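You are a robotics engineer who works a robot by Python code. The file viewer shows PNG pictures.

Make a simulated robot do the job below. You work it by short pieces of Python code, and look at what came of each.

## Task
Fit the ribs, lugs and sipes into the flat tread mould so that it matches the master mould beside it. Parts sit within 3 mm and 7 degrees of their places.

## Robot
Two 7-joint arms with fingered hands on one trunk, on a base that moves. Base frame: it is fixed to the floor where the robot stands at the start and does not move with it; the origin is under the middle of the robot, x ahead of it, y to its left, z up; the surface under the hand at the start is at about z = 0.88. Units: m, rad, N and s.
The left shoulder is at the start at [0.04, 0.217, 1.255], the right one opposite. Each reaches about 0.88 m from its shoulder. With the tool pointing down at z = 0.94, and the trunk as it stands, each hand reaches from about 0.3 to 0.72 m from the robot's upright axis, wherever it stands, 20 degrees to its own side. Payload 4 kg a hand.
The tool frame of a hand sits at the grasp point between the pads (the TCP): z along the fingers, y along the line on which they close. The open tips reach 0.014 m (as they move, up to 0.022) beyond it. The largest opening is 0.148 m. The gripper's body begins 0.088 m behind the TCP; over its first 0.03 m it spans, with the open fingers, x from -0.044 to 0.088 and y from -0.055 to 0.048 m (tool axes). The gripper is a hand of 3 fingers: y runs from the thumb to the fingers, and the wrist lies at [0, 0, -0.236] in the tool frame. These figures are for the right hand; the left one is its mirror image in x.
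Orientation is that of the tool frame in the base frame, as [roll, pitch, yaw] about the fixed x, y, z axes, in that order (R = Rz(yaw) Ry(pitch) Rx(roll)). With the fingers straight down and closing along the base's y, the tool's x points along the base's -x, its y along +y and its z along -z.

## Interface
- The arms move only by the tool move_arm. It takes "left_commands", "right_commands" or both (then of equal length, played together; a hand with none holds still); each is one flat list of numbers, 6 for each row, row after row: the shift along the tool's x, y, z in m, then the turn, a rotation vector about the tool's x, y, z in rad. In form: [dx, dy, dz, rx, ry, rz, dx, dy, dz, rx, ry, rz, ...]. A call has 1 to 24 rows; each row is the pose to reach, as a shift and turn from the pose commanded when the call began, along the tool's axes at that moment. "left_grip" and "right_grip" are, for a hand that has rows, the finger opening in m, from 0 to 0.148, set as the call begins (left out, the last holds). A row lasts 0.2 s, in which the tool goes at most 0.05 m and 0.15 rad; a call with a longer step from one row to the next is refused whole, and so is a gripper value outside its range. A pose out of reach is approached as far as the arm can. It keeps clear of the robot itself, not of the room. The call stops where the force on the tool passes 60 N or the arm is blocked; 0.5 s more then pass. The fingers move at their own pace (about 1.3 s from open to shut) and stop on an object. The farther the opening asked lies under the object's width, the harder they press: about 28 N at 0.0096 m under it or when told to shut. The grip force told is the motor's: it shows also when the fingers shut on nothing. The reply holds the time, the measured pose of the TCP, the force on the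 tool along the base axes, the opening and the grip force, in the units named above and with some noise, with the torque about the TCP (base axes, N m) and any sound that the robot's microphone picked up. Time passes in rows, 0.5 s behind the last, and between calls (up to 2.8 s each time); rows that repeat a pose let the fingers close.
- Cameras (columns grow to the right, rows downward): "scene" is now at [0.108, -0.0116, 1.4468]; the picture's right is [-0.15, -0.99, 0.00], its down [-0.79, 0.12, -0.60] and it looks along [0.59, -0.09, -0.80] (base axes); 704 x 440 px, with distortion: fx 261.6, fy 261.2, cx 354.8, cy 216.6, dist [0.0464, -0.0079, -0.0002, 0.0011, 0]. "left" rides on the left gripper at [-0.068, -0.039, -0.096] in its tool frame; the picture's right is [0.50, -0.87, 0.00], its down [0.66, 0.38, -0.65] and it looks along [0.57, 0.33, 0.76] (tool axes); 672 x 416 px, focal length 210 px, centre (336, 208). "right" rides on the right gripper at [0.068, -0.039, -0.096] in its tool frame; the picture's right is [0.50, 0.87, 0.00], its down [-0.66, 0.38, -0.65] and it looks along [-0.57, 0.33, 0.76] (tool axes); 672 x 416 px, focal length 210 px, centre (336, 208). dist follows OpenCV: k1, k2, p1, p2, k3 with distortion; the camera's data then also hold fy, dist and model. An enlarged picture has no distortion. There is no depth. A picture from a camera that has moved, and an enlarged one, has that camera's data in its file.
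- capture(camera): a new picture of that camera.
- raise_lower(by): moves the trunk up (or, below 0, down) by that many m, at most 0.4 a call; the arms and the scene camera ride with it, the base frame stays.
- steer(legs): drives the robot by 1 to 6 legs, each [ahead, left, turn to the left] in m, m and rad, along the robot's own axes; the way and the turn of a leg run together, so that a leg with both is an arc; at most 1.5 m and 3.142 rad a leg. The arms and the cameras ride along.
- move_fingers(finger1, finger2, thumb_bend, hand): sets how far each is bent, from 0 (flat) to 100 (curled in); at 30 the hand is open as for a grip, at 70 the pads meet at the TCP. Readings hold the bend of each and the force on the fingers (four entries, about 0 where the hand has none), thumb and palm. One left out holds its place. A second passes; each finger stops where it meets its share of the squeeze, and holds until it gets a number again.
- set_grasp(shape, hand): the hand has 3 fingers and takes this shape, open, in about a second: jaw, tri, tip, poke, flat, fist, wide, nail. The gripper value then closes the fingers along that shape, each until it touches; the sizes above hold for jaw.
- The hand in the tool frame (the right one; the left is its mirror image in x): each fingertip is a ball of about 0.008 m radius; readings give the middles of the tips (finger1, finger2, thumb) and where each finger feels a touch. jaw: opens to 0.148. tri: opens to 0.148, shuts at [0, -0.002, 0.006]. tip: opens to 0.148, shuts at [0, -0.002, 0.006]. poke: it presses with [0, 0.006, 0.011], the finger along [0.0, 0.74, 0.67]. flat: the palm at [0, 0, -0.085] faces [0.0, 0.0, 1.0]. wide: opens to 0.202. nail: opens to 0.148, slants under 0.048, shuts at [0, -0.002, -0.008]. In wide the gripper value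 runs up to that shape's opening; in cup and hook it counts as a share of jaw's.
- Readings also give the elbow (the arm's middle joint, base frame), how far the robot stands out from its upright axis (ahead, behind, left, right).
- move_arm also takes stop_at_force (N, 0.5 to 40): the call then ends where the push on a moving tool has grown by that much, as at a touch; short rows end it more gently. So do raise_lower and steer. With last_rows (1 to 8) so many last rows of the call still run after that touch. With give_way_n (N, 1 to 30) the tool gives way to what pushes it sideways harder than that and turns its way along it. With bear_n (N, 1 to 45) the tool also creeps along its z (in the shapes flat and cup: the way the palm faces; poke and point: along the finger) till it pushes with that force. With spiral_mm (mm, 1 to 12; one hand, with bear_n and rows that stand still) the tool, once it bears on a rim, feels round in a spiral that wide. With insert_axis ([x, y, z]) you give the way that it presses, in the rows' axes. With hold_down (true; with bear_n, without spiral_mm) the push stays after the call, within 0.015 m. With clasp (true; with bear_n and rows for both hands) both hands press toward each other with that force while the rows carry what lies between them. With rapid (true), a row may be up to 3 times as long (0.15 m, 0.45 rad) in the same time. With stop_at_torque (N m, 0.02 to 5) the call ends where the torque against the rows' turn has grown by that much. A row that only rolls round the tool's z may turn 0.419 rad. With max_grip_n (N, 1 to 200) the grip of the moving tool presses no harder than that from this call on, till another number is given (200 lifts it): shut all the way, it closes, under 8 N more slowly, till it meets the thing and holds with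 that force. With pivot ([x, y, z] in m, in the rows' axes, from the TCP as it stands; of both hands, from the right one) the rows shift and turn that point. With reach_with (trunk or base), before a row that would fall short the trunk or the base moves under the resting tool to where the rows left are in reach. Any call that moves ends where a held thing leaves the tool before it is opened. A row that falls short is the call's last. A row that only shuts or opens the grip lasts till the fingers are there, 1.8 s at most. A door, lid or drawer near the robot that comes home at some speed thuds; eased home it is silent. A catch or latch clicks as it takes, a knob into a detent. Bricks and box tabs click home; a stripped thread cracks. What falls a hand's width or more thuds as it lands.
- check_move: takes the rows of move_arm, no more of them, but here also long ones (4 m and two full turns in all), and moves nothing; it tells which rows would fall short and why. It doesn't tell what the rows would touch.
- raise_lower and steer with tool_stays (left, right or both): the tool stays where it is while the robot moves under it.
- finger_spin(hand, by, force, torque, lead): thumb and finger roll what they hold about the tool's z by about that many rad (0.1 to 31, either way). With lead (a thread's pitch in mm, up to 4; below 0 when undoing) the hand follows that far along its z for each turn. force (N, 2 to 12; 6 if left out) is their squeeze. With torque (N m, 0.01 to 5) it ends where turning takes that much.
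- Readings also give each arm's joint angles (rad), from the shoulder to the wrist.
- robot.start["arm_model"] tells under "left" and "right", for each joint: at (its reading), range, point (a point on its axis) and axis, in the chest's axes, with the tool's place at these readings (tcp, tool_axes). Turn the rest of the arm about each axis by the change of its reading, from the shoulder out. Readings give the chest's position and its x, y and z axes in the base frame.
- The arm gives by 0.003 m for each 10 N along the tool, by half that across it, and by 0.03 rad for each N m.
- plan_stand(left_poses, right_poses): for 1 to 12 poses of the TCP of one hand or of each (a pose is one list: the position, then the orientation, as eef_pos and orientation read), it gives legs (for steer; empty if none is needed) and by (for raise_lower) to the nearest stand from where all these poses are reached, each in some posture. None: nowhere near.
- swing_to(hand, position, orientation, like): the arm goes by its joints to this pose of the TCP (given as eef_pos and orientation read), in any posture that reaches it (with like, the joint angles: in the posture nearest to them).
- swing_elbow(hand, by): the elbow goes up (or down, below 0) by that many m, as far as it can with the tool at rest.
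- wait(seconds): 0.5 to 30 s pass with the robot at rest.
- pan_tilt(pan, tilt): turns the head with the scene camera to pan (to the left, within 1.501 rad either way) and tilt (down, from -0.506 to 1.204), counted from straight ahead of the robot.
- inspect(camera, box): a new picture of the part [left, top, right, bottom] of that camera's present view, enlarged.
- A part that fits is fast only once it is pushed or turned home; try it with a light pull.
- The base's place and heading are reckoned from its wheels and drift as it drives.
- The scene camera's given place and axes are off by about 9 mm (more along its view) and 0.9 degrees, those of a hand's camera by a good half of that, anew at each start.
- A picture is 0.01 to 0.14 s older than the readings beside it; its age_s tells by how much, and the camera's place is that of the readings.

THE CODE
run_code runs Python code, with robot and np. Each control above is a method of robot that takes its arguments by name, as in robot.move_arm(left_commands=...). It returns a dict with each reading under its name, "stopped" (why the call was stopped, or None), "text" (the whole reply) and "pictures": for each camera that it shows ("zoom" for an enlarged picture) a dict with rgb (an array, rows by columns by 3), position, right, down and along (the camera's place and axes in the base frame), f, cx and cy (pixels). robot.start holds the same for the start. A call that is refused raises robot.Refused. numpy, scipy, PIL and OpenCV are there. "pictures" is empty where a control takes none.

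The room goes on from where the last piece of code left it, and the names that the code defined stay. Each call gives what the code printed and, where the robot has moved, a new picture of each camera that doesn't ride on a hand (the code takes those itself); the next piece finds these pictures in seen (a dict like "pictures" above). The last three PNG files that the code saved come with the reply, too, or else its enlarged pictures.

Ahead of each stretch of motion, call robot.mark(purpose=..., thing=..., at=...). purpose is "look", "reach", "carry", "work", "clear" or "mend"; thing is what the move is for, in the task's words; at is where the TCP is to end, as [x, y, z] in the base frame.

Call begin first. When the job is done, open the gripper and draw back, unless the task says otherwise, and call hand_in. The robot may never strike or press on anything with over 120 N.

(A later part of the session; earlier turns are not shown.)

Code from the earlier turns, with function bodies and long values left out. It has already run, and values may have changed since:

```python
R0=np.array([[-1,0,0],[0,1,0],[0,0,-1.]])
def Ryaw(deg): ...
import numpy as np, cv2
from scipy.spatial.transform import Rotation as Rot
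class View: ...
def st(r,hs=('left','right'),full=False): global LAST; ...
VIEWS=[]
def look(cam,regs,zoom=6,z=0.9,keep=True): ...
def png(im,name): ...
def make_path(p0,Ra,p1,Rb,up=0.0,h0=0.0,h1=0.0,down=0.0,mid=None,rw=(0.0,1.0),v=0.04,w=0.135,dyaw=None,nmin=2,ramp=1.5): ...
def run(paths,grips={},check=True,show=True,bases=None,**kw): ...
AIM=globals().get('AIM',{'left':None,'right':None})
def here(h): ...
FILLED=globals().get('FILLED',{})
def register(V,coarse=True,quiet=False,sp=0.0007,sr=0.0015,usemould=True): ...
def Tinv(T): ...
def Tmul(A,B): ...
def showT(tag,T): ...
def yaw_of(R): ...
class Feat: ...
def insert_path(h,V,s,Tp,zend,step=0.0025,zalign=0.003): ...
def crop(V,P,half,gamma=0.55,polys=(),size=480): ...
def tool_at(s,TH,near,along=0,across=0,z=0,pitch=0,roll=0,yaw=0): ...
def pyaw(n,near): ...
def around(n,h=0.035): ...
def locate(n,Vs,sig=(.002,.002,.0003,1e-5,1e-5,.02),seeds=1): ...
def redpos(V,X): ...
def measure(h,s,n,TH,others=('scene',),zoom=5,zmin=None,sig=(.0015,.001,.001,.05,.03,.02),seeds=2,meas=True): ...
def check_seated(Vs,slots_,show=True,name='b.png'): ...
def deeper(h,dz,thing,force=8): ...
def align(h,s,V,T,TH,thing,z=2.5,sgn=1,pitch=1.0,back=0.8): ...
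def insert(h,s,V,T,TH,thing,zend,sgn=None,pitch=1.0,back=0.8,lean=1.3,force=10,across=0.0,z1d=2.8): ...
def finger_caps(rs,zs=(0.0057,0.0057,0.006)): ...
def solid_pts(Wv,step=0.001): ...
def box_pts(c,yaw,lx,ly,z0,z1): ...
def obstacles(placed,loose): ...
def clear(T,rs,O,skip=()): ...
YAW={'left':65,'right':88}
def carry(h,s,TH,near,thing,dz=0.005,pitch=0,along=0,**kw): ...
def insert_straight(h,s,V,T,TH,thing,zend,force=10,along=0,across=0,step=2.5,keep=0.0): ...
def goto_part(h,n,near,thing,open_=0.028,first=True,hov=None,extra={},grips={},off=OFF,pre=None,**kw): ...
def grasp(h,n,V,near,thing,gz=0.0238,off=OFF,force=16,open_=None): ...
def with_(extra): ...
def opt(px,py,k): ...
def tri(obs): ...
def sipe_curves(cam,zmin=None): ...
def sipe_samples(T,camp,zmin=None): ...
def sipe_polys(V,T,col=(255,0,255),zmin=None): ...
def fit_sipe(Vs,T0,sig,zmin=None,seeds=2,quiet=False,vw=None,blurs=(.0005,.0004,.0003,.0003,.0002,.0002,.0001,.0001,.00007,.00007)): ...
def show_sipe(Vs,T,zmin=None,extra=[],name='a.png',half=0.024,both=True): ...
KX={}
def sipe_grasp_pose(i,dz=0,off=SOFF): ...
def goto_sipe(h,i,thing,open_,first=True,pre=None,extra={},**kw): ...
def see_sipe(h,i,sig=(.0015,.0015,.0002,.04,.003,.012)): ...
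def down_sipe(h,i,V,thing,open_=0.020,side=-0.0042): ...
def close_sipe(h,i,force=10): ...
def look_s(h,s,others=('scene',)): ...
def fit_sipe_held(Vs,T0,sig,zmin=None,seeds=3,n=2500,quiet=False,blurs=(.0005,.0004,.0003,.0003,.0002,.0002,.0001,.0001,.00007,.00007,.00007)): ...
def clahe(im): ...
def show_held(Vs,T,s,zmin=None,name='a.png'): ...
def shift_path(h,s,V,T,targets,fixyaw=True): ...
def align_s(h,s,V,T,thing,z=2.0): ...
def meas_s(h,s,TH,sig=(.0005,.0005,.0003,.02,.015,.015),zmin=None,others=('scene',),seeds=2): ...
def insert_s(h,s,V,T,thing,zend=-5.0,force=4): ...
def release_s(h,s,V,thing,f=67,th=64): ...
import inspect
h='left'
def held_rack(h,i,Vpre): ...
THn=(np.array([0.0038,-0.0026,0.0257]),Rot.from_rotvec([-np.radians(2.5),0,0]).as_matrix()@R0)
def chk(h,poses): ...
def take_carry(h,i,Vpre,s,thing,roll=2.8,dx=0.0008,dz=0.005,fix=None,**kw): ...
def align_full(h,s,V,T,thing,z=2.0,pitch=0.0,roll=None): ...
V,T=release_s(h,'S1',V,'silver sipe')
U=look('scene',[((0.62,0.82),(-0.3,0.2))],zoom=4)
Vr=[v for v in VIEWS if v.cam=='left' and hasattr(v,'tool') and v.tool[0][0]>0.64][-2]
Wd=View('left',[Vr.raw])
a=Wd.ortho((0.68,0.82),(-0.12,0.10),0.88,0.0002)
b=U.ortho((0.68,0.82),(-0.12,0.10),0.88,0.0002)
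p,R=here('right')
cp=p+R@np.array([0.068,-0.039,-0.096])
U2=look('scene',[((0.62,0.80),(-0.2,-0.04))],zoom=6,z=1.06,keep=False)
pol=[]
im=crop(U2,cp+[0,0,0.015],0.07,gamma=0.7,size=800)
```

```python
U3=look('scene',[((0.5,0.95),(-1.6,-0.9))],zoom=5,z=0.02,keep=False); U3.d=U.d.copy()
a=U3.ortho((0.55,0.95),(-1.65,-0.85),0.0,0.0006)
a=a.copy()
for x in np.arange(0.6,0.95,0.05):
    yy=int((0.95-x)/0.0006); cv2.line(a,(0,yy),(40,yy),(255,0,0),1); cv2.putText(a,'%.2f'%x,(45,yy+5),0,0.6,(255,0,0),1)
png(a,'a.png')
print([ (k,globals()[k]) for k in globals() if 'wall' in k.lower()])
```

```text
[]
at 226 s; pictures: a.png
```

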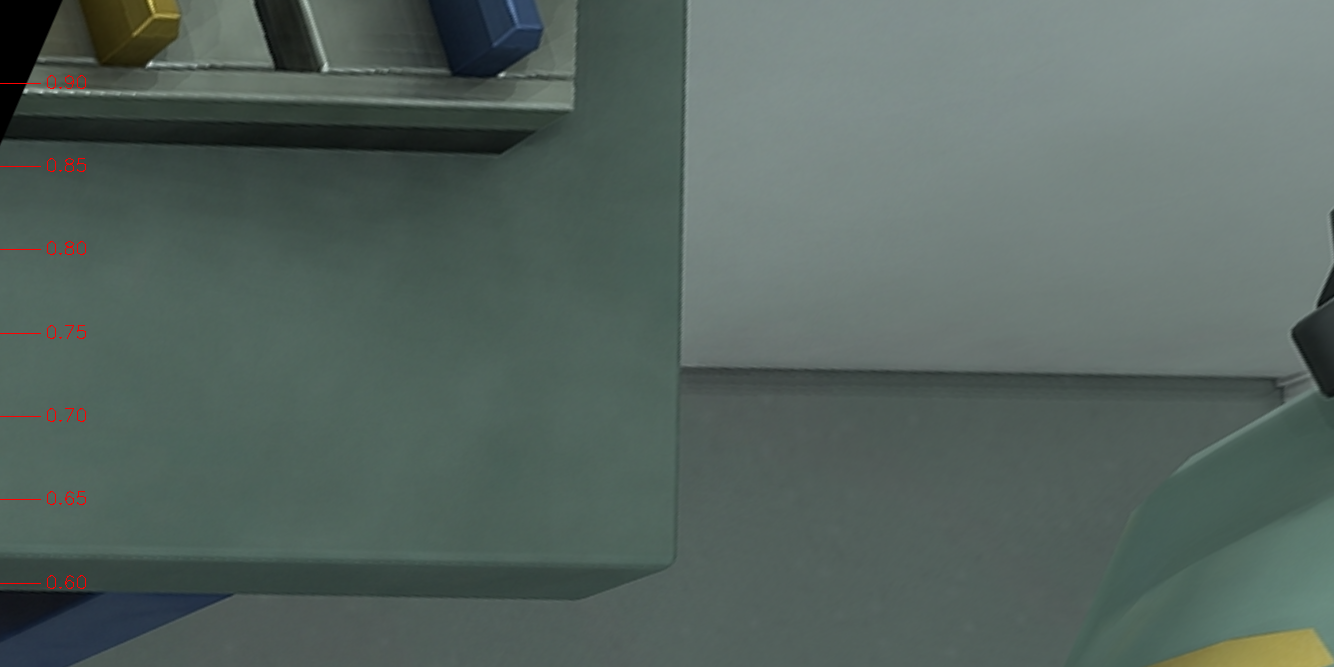

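```python
print({k:v for k,v in LAST.items() if k.startswith('right') or 'shape' in k})
pl=np.array([0.44,0.25,1.0]); Rl=Ryaw(190)
pathL=make_path(*here('left'),pl,Rl,up=0.02,h0=0.03,rw=(0.2,1.0),v=0.03)
g=sipe_grasp_pose(6,0.022)
pathR=make_path(*here('right'),*g,up=0.0,h0=0.0,h1=0.02,down=0.015,rw=(0.08,0.92),v=0.03)
for p,R in pathL: print('L',np.round(p*1e3,1),round(yaw_of(R),1))
for p,R in pathR: print('R',np.round(p*1e3,1),round(yaw_of(R),1))
chk('left',pathL[-3:])
Tg=[tool_at(s,THn,196,z=z) for s in ('S11','S7') for z in (30,-5)]
chk('right',[g,sipe_grasp_pose(6,0),g,Tg[0],Tg[1],Tg[0],sipe_grasp_pose(8,0.02),sipe_grasp_pose(8,0),Tg[2],Tg[3]])
```

```text
{'left_shape': 'fingers', 'right_eef_pos': [0.627, -0.1594, 0.9591], 'right_orientation': [-3.14, -0.003, 0.28], 'right_wrist_force': [0.4, -0.9, 0.9], 'right_mean force': [0.11, 0.13, 0.17], 'right_wrist_torque': [-0.03, 0.0, 0.01], 'right_width': 0.0223, 'right_grip_force': 0.1, 'right_shape': 'jaw', 'right_bend': [64.0, 64.0, 64.0], 'right_finger forces': [0.1, 0.0, 0.1, 0.0, 0.0, 0.0], 'right_fingertips': [[0.0162, 0.01, 0.0056], [-0.0167, 0.0104, 0.0049], [-0.0002, -0.02, 0.0057]], 'right_joint angles': [1.693, 0.466, -1.955, 1.44, -1.85, 1.489, -1.354], 'right_elbow': [0.4382, -0.3538, 1.2807]}
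L [477.1 126.5 927.6] -165.8
L [477.1 126.5 941.4] -165.8
L [472.5 141.8 961.8] -165.8
L [465.3 166.  974.1] -166.4
L [457.6 191.4 983.6] -167.6
L [449.8 217.3 991.6] -168.9
L [442.6 241.2 997.9] -169.8
L [ 440.  250. 1000.] -170.0
R [ 626.9 -150.3  960.5] -164.0
R [ 631.9 -123.5  961.2] -164.1
R [637.5 -94.2 961.1] -164.2
R [643.1 -65.  959.6] -164.4
R [648.5 -36.5 953.7] -164.4
R [649.6 -30.8 937.6] -164.4
R [649.6 -30.8 932.3] -164.4
every row is in reach
left fingertips at the last pose, as now bent (base frame): [[0.431, 0.242, 0.994], [0.453, 0.246, 0.994], [0.437, 0.268, 0.994]]
every row is in reach
right fingertips at the last pose, as now bent (base frame): [[0.493, -0.009, 0.914], [0.461, -0.019, 0.915], [0.469, 0.015, 0.916]]
at 226 s; pictures: scene
```

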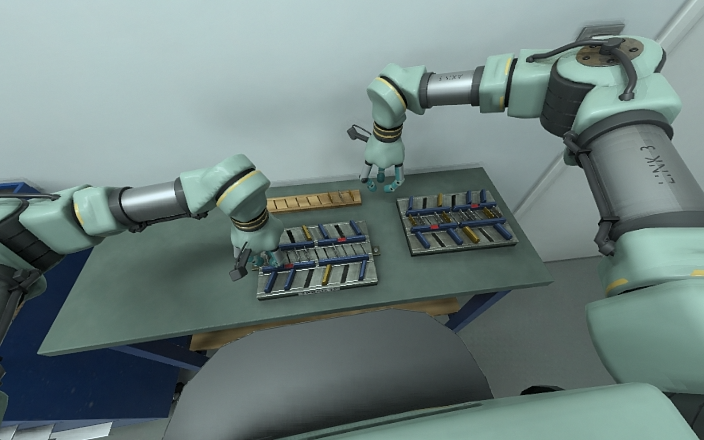

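```python
h='right'
pathR=make_path(*here('right'),*g,up=0.0,h0=0.0,h1=0.02,down=0.015,rw=(0.08,0.92),v=0.026)
print(len(pathR),len(pathL))
while len(pathR)<len(pathL): pathR.append(pathR[-1])
while len(pathL)<len(pathR): pathL.append(pathL[-1])
YAW['right']=196; YAW['left']=190
robot.mark(purpose='reach',thing='gold sipe',at=list(g[0]))
r=run({'left':pathL,'right':pathR},{'right':0.0195})
V=see_sipe(h,6)
```

```text
8 8
t 229.0 stopped: None
left [439.7 250.4 999.8] rpy [ 1.5000e-01  3.4000e-01 -1.7009e+02] F [-0.1, -0.2, 0.5] T [0.04, -0.01, 0.01] w 0.0138 g 0.1
  tips [[-0.0126, 0.0075, 0.0059], [0.011, 0.0066, 0.0058], [0.0002, -0.0197, 0.0065]] bend [67.0, 67.0, 64.0] ff [0.1, 0.0, 0.1, 0.0, 0.0, 0.1] q [1.374, 0.988, -1.356, 2.271, -2.327, 2.059, 2.316]
right [648.3 -29.2 931.5] rpy [-2.000e-02 -6.000e-02 -1.643e+02] F [-0.5, -0.4, -1.0] T [0.0, 0.02, 0.02] w 0.0197 g 0.1
  tips [[0.0154, 0.0086, 0.0066], [-0.015, 0.0078, 0.0059], [0.0001, -0.0181, 0.0055]] bend [65.0, 65.0, 64.0] ff [0.0, 0.0, 0.0, 0.0, 0.0, 0.0] q [1.597, 0.117, -1.927, 1.105, -1.822, 1.501, -1.325]
  | left joints allow a turn about the tool's z of: [5.585, -1.047]
  | right joints allow a turn about the tool's z of: [4.712, -1.571]
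  try 104.2 [-0.94  0.23  0.01] [ 0.37 -0.03  0.06]
  try 104.2 [-0.94  0.24  0.01] [ 0.37 -0.04  0.07]
tool [649.07 -29.26 932.18] [ 0.0000e+00 -5.0000e-02 -1.6442e+02] aim [649.58 -30.81 932.31]
sipe in tool [ 3.63 -1.04 47.86] rot [-0.17  0.11 -0.02]
  top in tool [ 3.58 -0.96 22.86]
at 229 s; pictures: scene, a.png
```

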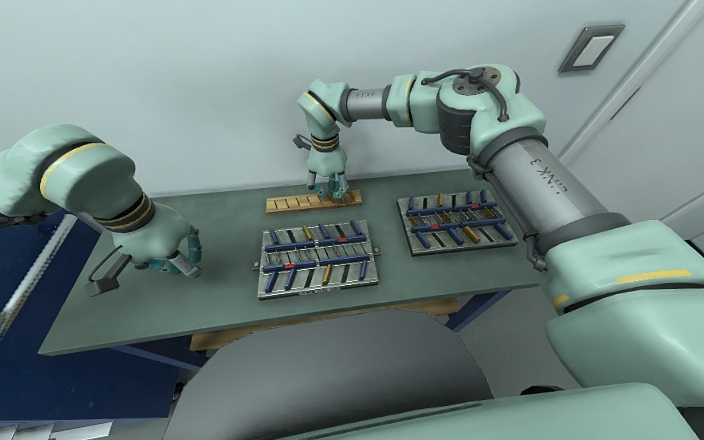

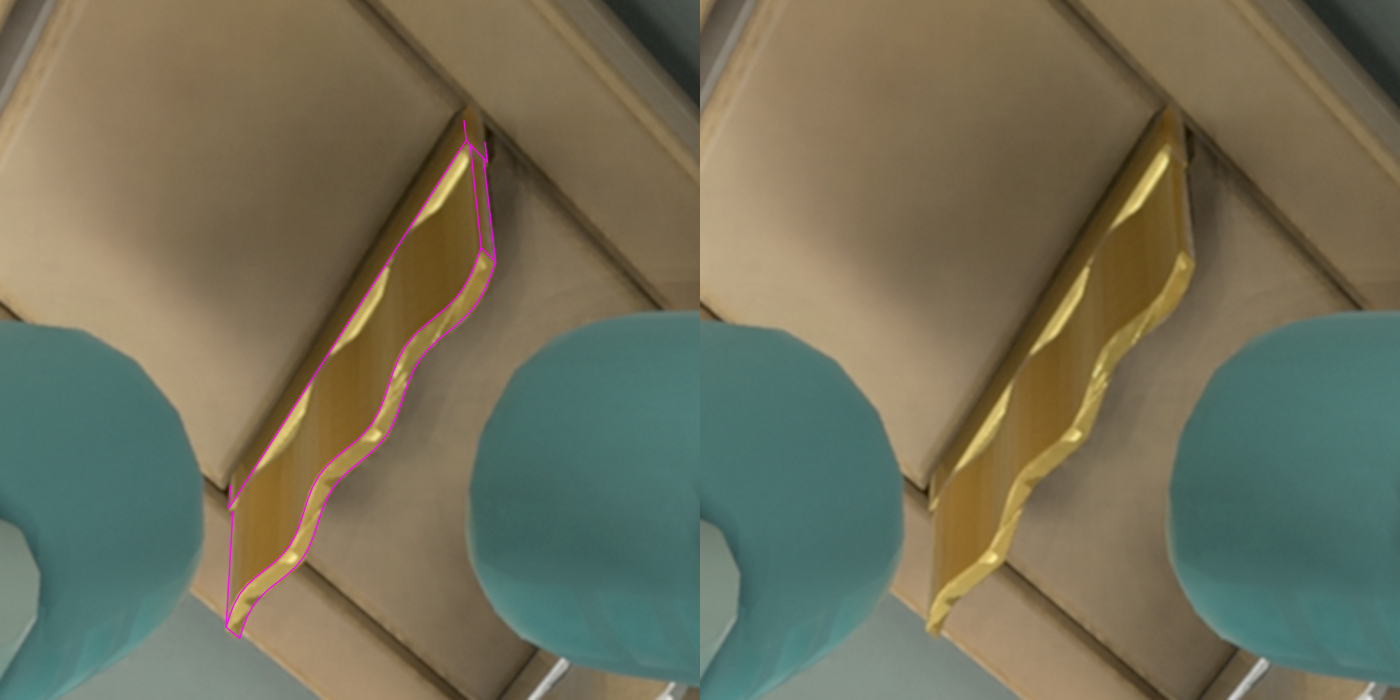

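```python
V=down_sipe(h,6,V,'gold sipe',open_=None)
```

```text
t 230.3 stopped: None
right [650.9 -31.2 909.9] rpy [-2.000e-02 -6.000e-02 -1.643e+02] F [0.1, 0.3, -0.6] T [0.01, 0.0, -0.01] w 0.0197 g 0.1
  tips [[0.0154, 0.0086, 0.0066], [-0.015, 0.0078, 0.0059], [0.0001, -0.0181, 0.0055]] bend [65.0, 65.0, 64.0] ff [0.0, 0.1, 0.1, 0.1, 0.1, 0.0] q [1.56, 0.113, -1.936, 1.084, -1.831, 1.471, -1.323]
  | right joints allow a turn about the tool's z of: [4.712, -1.571]
  try 90.2 [ 0.38  0.11 -0.07] [ 0.32 -0.09 -0.  ]
  try 90.2 [ 0.38  0.11 -0.07] [ 0.31 -0.08  0.01]
tool [649.29 -31.82 911.  ] [-4.0000e-02 -5.0000e-02 -1.6435e+02] aim [649.58 -30.81 910.31]
sipe in tool [ 4.1  -3.53 26.77] rot [-0.07  0.17 -0.08]
  top in tool [ 4.02 -3.49  1.77]
at 230 s; pictures: scene, a.png
```

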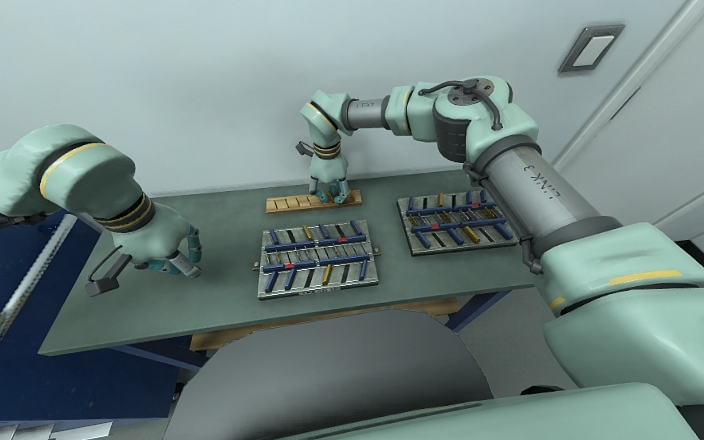

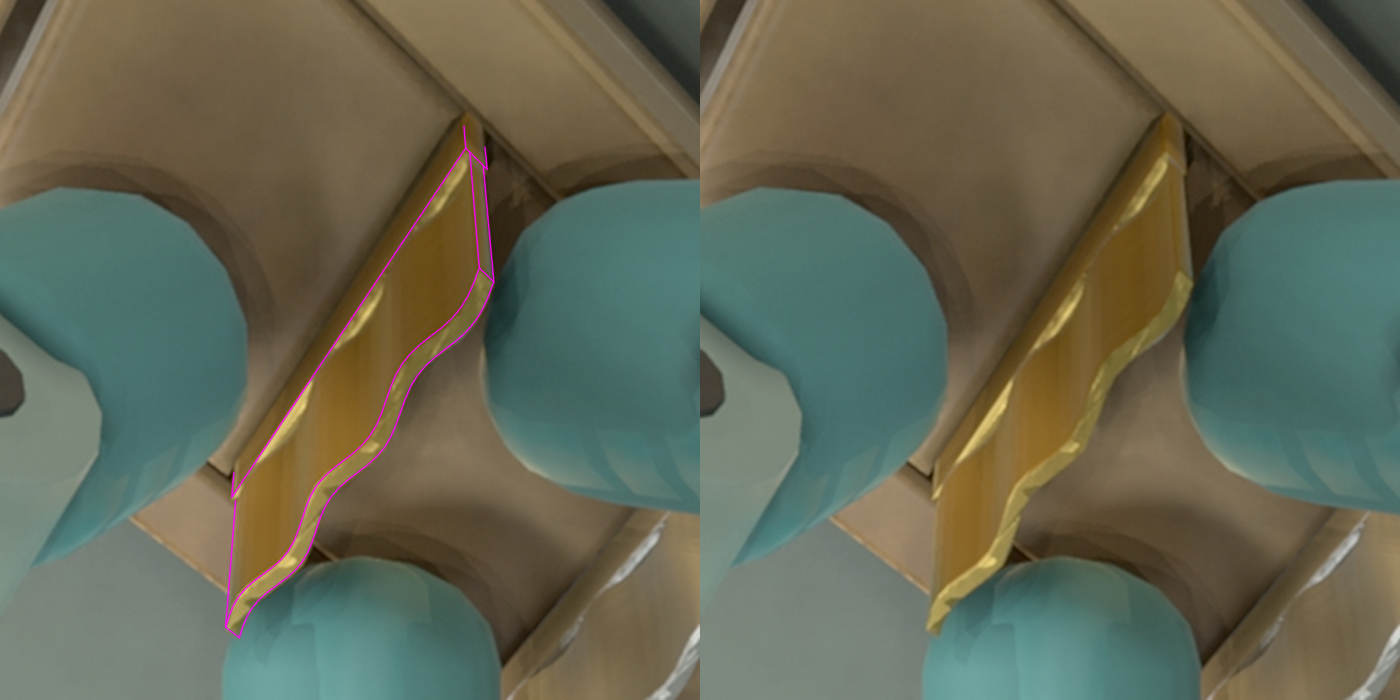

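```python
def take_carry(h,i,Vpre,s,thing,roll=2.8,dx=0.0003,dz=0.0055,fix=None,**kw):
    p,R=Vpre.tool; THp=Vpre.TH[0].copy(); AIM[h]=Vpre.tool; n=2
    if fix is not None:
        p=p+R@(np.array(fix)*1e-3); THp=THp-np.array(fix)*1e-3*0.8; n=4
    robot.mark(purpose='reach',thing=thing,at=list(p))
    r=run({h:[(p,R)]*n},{h:0.0},max_grip_n=10); tc=r.get(h+'_touch'); print('  touch',tc)
    global THg
    THg=TH=(np.array([THp[0]+dx,-0.0024,THp[2]-0.0005]),Rot.from_rotvec([-np.radians(roll),0,0]).as_matrix()@R0)
    assert all(t is not None for t in tc), 'not all three touch'
    a=dict(up=0.03,h0=0.03,h1=0.025,dz=dz,down=0.02); a.update(kw)
    r=carry(h,s,TH,196,thing,**a)
    return meas_s(h,s,TH,sig=(.001,.0008,.0007,.05,.03,.03))
Vpre=V
V,T,TH=take_carry(h,6,V,'S11','gold sipe',fix=(0.5,-0.7,1.1))
```

```text
t 231.7 stopped: None
right [649.5 -30.5 909.2] rpy [-2.000e-02 -6.000e-02 -1.643e+02] F [-0.4, 0.1, -0.6] T [0.01, 0.02, -0.01] w 0.0026 g 9.6
  tips [[0.0058, 0.0035, 0.0043], [-0.0059, 0.0044, 0.0056], [0.0003, -0.0101, 0.0054]] bend [71.0, 71.0, 69.0] ff [0.0, 0.1, 0.1, 0.0, 8.8, 0.1] q [1.557, 0.112, -1.936, 1.079, -1.831, 1.47, -1.325]
  | right joints allow a turn about the tool's z of: [4.712, -1.571]
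  touch [None, None, [-0.0005, -0.0044, 0.0053]]
Traceback (most recent call last):
  File "code130", line 14, in <module>
    V,T,TH=take_carry(h,6,V,'S11','gold sipe',fix=(0.5,-0.7,1.1))
           ~~~~~~~~~~^^^^^^^^^^^^^^^^^^^^^^^^^^^^^^^^^^^^^^^^^^^^
  File "code130", line 9, in take_carry
    assert all(t is not None for t in tc), 'not all three touch'
           ~~~^^^^^^^^^^^^^^^^^^^^^^^^^^^
AssertionError: not all three touch
at 232 s; pictures: scene
```

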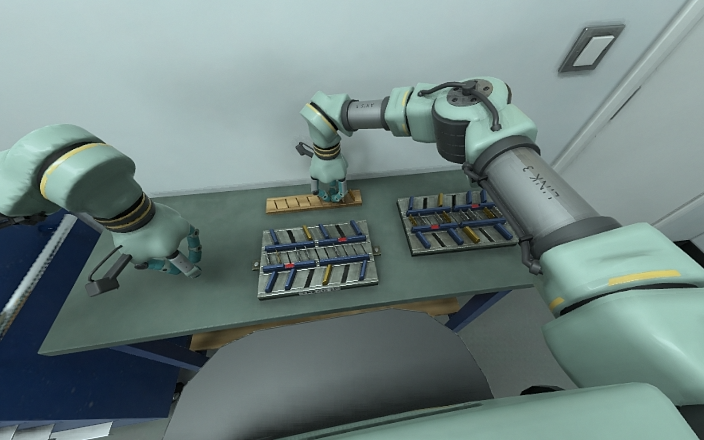

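```python
def check_hold(h,i,TH0,zmin=0.008):
    c=KX[i][0]; reg=((c[0]-0.02,c[0]+0.02),(c[1]-0.012,c[1]+0.012))
    V2=look(h,[reg],zoom=6); register(V2,usemould=False,quiet=True)
    T=fit_sipe_held([V2],Tmul(V2.tool,TH0),(.0007,.001,.0005,.04,.015,.02),zmin=zmin,seeds=2)
    TH=Tmul(Tinv(V2.tool),T); showT('TH',TH); c=T[0]+T[1][:,2]*0.014
    png(np.hstack([crop(V2,c,0.023,gamma=0.8,polys=sipe_polys(V2,T,zmin=zmin),size=700),crop(V2,c,0.023,gamma=0.8,size=700)]),'a.png')
    return V2,TH
V2,THm=check_hold(h,6,THg)
```

```text
try 122.3 [0.97 0.04 0.38] [-1.03  0.34 -0.04]
  try 122.3 [0.97 0.04 0.37] [-1.01  0.34 -0.04]
TH [ 3.15 -2.74 25.02] rot [ 1.77  0.34 -0.04]
at 232 s; pictures: a.png
```

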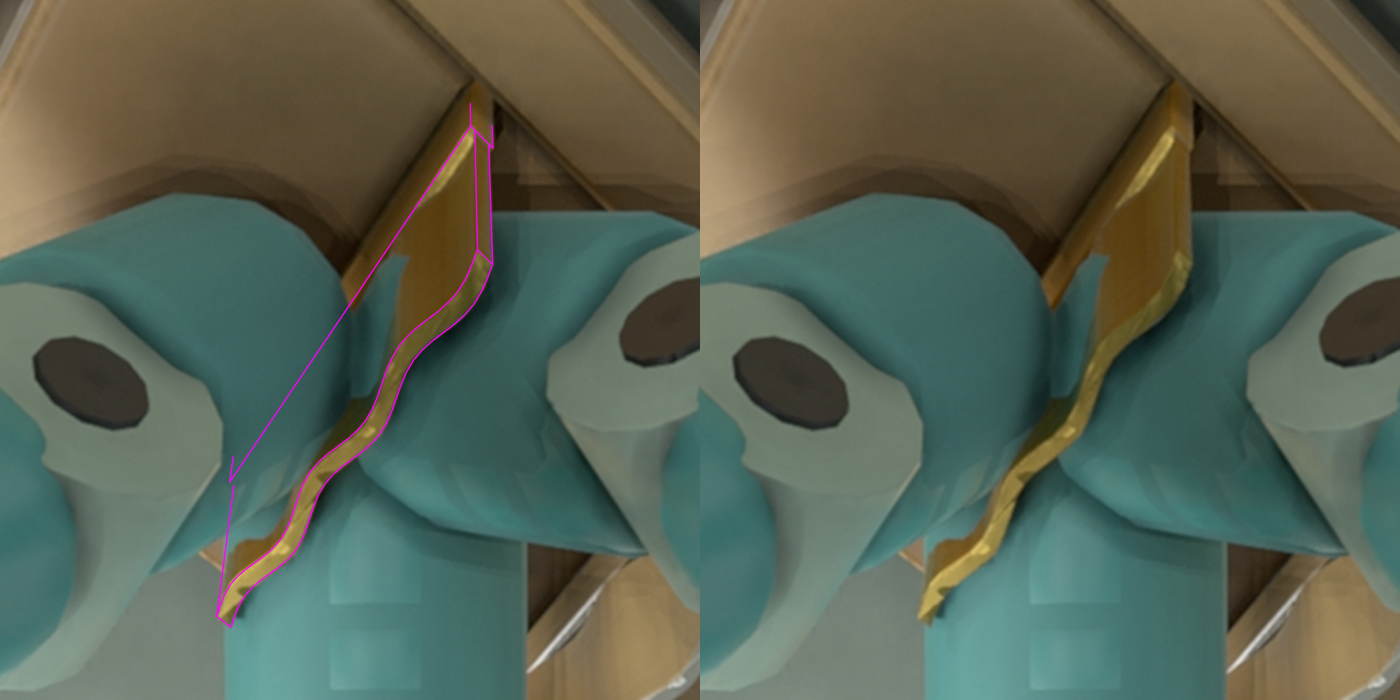

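```python
TH=(np.array([0.0036,-0.0025,0.0251]),Rot.from_rotvec([-np.radians(2.4),0,0]).as_matrix()@R0)
r=carry(h,'S11',TH,196,'gold sipe',up=0.03,h0=0.03,h1=0.025,dz=0.006,down=0.02); print(r['right_touch'])
V,T,TH=meas_s(h,'S11',TH,sig=(.001,.0008,.0007,.05,.03,.03))
```

```text
rows 10 turn 0
t 234.9 stopped: None
right [474.2 -92.1 930.2] rpy [-2.210e+00  6.000e-02 -1.639e+02] F [0.5, 0.3, -0.2] T [0.0, 0.0, 0.0] w 0.003 g 9.8
  tips [[0.0058, 0.0035, 0.0043], [-0.0059, 0.0044, 0.0056], [0.0003, -0.0101, 0.0054]] bend [71.0, 71.0, 69.0] ff [0.1, 0.0, 0.0, 0.1, 8.9, 0.1] q [1.634, 0.492, -1.927, 2.03, -2.075, 1.44, -0.724]
  | right joints allow a turn about the tool's z of: [4.363, -2.443]
[None, None, [0.0, -0.005, 0.0058]]
reg right n 114 med 0.116 corr [-0.3 -0.6 -0.1 -0.2  0.2  0.2] tool [474.28 -92.64 930.39] [-2.1500e+00  1.0000e-02 -1.6392e+02]
reg scene n 197 med 0.188 corr [-0.1 -0.1  0.1 -0.1  0.2  0.1] tool [ 166.55  -11.4  1438.55] 
  try 257.5 [ 0.49 -0.02 -0.14] [0.   0.64 0.33]
  try 257.5 [ 0.49 -0.02 -0.14] [-0.    0.63  0.32]
against slot S11 along/across/up mm [0.54 0.14 3.81] roll/pitch/yaw [-0.25 -0.64  0.43]
TH [ 3.33 -2.51 25.24] rot [2.4  0.63 0.34]
at 235 s; pictures: scene, a.png
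```

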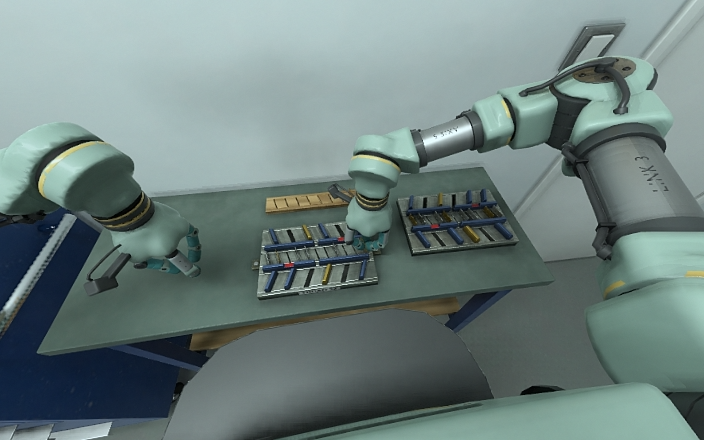

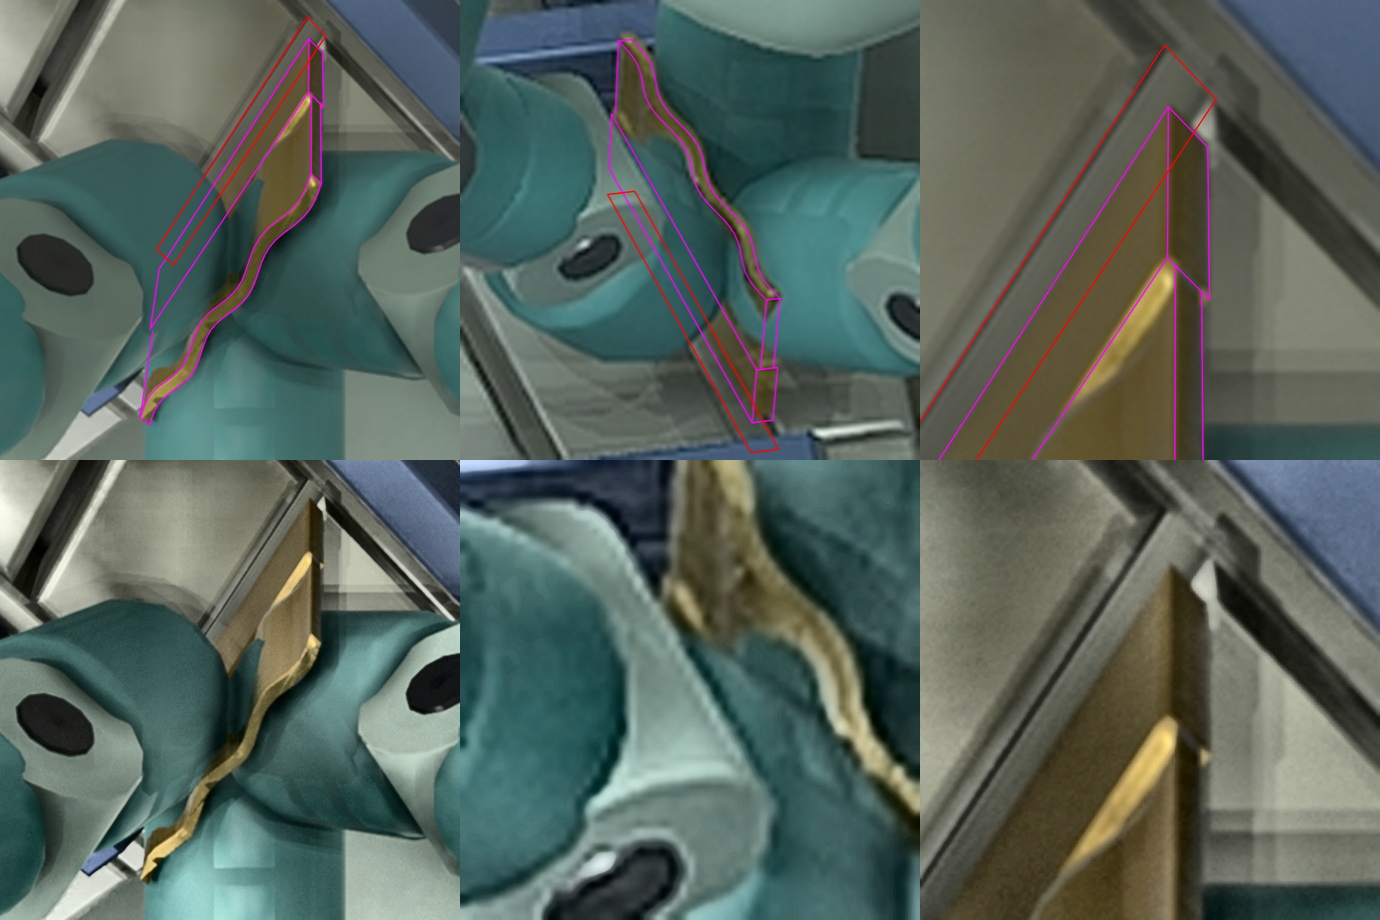

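```python
r=insert_s(h,'S11',V,T,'gold sipe',zend=-4.2); FILLED['S11']='k6'
V,T,TH=meas_s(h,'S11',TH,sig=(.0007,.0007,.0005,.04,.04,.02),zmin=0.007)
```

```text
against slot S11 along/across/up mm [0.54 0.14 3.81] roll/pitch/yaw [-0.25 -0.64  0.43]
against slot S11 along/across/up mm [0.54 0.14 3.81] roll/pitch/yaw [-0.25 -0.64  0.43]
t 236.4 stopped: None
right [473.4 -93.4 922.6] rpy [-2.210e+00  6.000e-02 -1.639e+02] F [-0.1, 0.1, -0.5] T [0.0, -0.02, 0.0] w 0.003 g 10.5
  tips [[0.0058, 0.0035, 0.0043], [-0.0059, 0.0044, 0.0056], [0.0003, -0.0101, 0.0054]] bend [71.0, 71.0, 69.0] ff [0.1, 0.0, 0.0, 0.0, 9.2, 0.0] q [1.618, 0.49, -1.934, 2.023, -2.087, 1.431, -0.719]
  | right joints allow a turn about the tool's z of: [4.363, -2.443]
  touch [None, None, [0.0005, -0.005, 0.0053]]
reg right n 114 med 0.129 corr [ 0.2  0.2 -0.2 -0.1  0.2  0.2] tool [473.69 -93.19 922.64] [-2.160e+00  1.000e-02 -1.639e+02]
reg scene n 194 med 0.197 corr [-0.1 -0.1  0.1 -0.1  0.2 -0. ] tool [ 166.37  -11.4  1438.64] 
  try 214.5 [-0.16 -0.15  0.36] [-1.01 -0.1  -0.4 ]
  try 214.4 [-0.17 -0.16  0.37] [-1.01 -0.1  -0.41]
against slot S11 along/across/up mm [-0.05  0.29 -3.57] roll/pitch/yaw [ 0.78 -0.55  0.05]
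TH [ 3.45 -3.04 24.9 ] rot [ 1.39  0.54 -0.06]
at 236 s; pictures: scene, a.png
```

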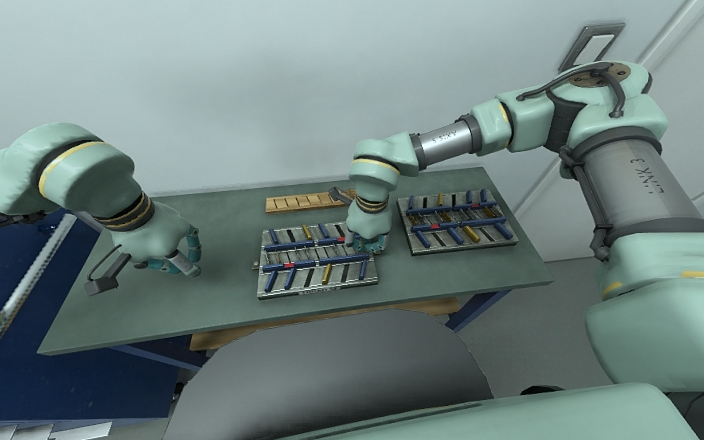

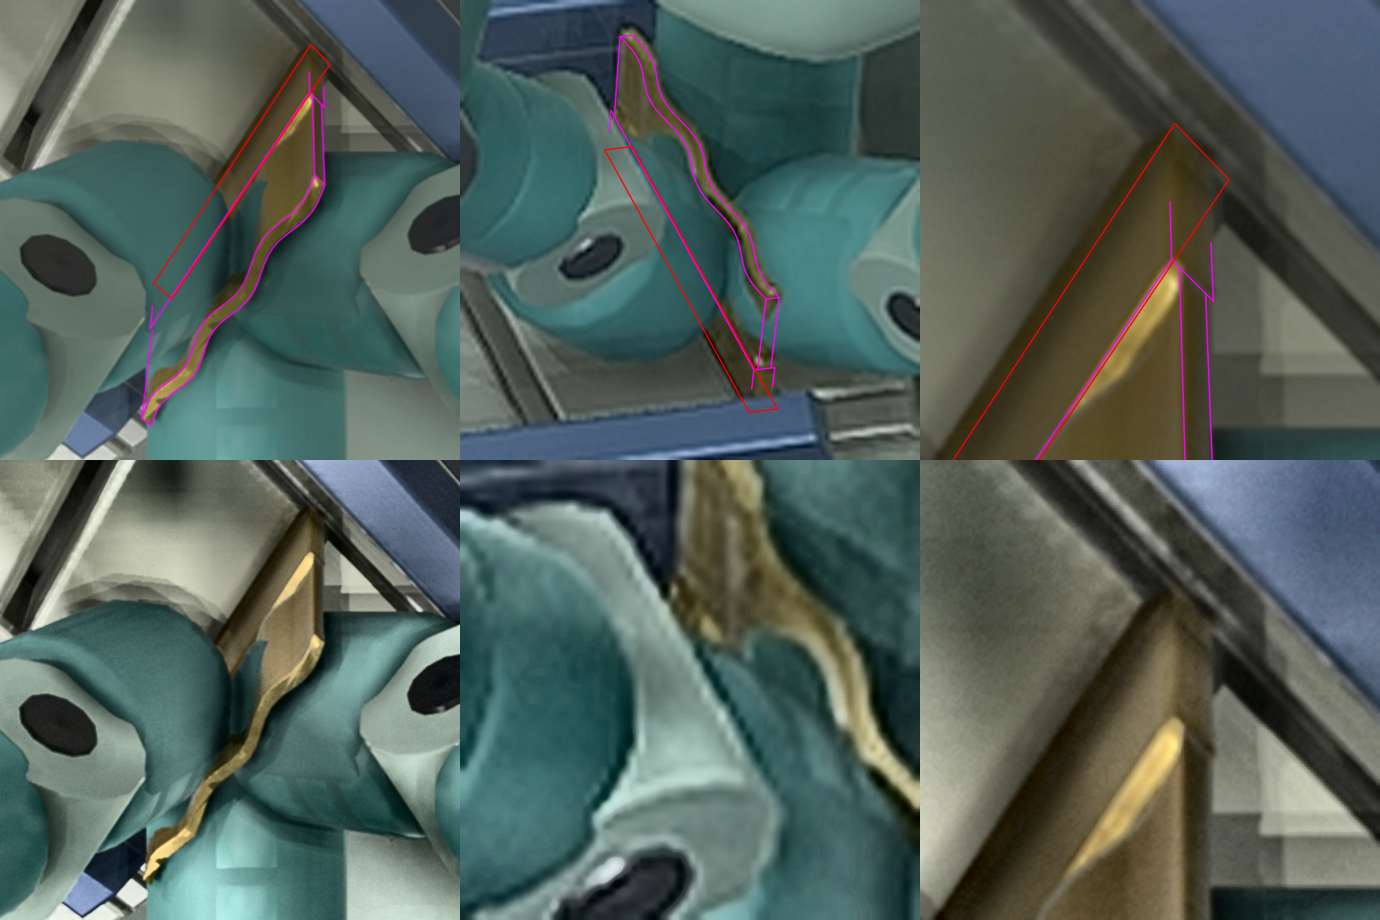

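```python
V,T=release_s(h,'S11',V,'gold sipe')
```

```text
t 237.7 stopped: None
right [473.4 -92.3 923. ] rpy [-2.210e+00  6.000e-02 -1.639e+02] F [-2.0, -0.1, 0.9] T [-0.02, -0.04, -0.02] w 0.0139 g 0.9
  tips [[0.0131, 0.0078, 0.0051], [-0.0122, 0.0067, 0.0056], [-0.0009, -0.019, 0.0068]] bend [67.0, 67.0, 64.0] ff [1.4, 0.1, 0.0, 0.0, 0.0, 0.0] q [1.62, 0.49, -1.934, 2.026, -2.089, 1.431, -0.717]
  touch [[0.025, 0.0112, 0.0035], None, None]
reg right n 104 med 0.120 corr [ 0.  -0.4 -0.3 -0.1  0.4  0.2] tool [473.33 -93.24 923.12] [-2.190e+00 -4.000e-02 -1.639e+02]
reg scene n 181 med 0.174 corr [-0.1 -0.1  0.1 -0.1  0.1  0. ] tool [ 166.02  -11.48 1438.57] 
  try 210.6 [-0.61 -0.12 -1.52] [-0.51  0.33  0.01]
  try 210.5 [-0.61 -0.12 -1.53] [-0.45  0.34  0.01]
against slot S11 along/across/up mm [-0.72 -0.3  -9.52] roll/pitch/yaw [-0.51  0.33  0.01]
at 238 s; pictures: scene, a.png
```

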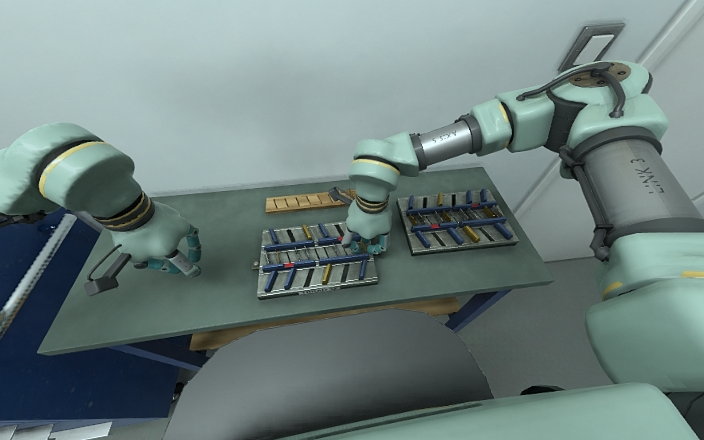

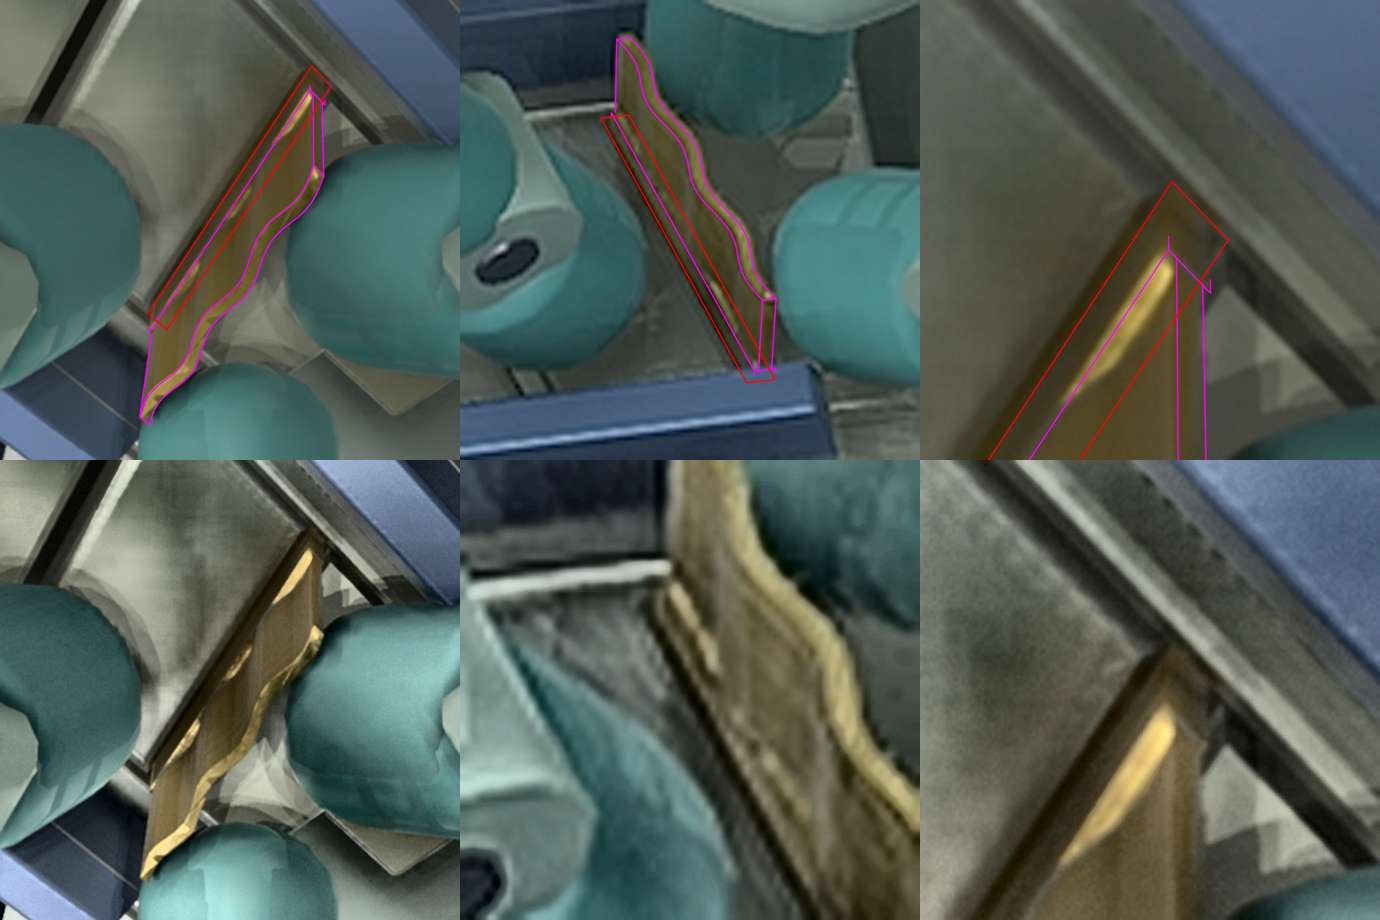

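```python
r=goto_sipe(h,7,'silver sipe',None,first=False,up=0.018,v=0.035)
V=see_sipe(h,7)
```

```text
rows 9
t 240.1 stopped: None
right [650.5 -59.1 933.5] rpy [-3.2000e-01 -1.1000e-01 -1.6424e+02] F [0.2, -0.5, 0.0] T [-0.01, -0.01, 0.01] w 0.0137 g 0.1
  tips [[0.0107, 0.0071, 0.0063], [-0.0122, 0.0067, 0.0056], [-0.0009, -0.019, 0.0068]] bend [67.0, 67.0, 64.0] ff [0.0, 0.0, 0.1, 0.1, 0.1, 0.1] q [1.609, 0.195, -1.925, 1.169, -1.827, 1.499, -1.339]
  | right joints allow a turn about the tool's z of: [4.712, -1.571]
  try 113.1 [ 0.54 -0.25 -0.02] [ 0.34 -0.03  0.19]
  try 113.1 [ 0.55 -0.25 -0.01] [ 0.34 -0.03  0.2 ]
tool [648.73 -59.32 933.93] [-3.300e-01 -9.000e-02 -1.645e+02] aim [648.62 -60.24 932.3 ]
sipe in tool [ 3.22 -1.56 49.65] rot [ 0.07  0.11 -0.06]
  top in tool [ 3.18 -1.59 24.65]
at 240 s; pictures: scene, a.png
```

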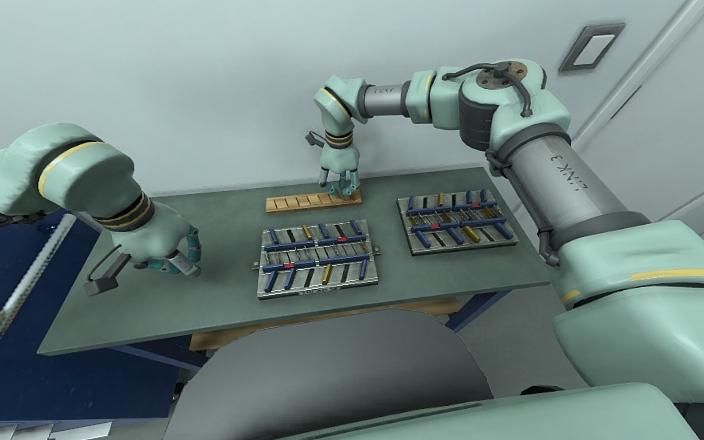

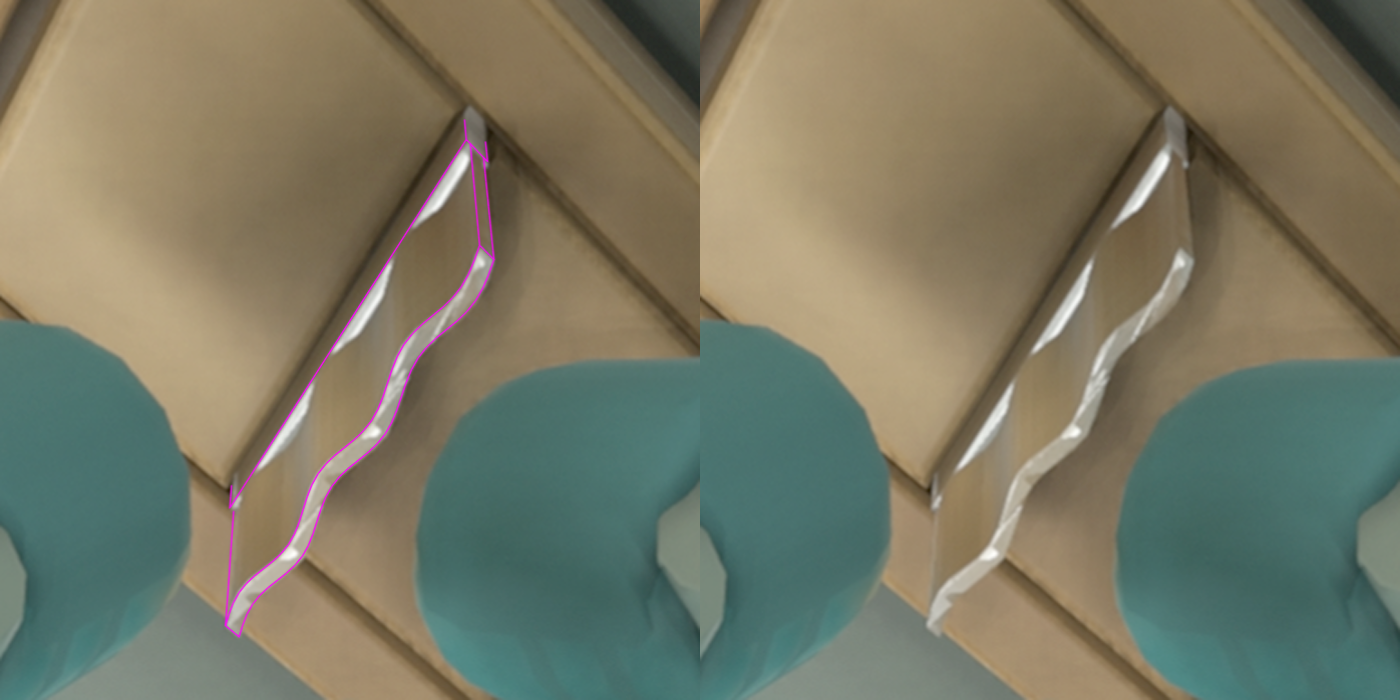

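```python
V=down_sipe(h,7,V,'silver sipe',open_=0.020)
```

```text
t 241.9 stopped: None
right [649.7 -61.  909.8] rpy [-9.0000e-02  4.0000e-01 -1.6476e+02] F [0.8, 0.7, 0.9] T [0.01, 0.01, 0.02] w 0.0196 g 0.1
  tips [[0.0147, 0.0095, 0.0056], [-0.0155, 0.0093, 0.0053], [0.0007, -0.0178, 0.0062]] bend [65.0, 65.0, 65.0] ff [0.1, 0.0, 0.1, 0.0, 0.0, 0.0] q [1.567, 0.194, -1.934, 1.161, -1.85, 1.456, -1.311]
  | right joints allow a turn about the tool's z of: [4.712, -1.571]
  try 99.0 [ 0.41  0.24 -0.02] [ 0.45 -0.05 -0.04]
  try 99.0 [ 0.41  0.24 -0.02] [ 0.45 -0.06 -0.04]
tool [648.56 -61.54 909.96] [-1.3000e-01  3.1000e-01 -1.6475e+02] aim [648.62 -60.24 910.3 ]
sipe in tool [ 3.75 -3.9  25.71] rot [-0.23 -0.27  0.19]
  top in tool [ 3.87 -3.8   0.71]
at 242 s; pictures: scene, a.png
```

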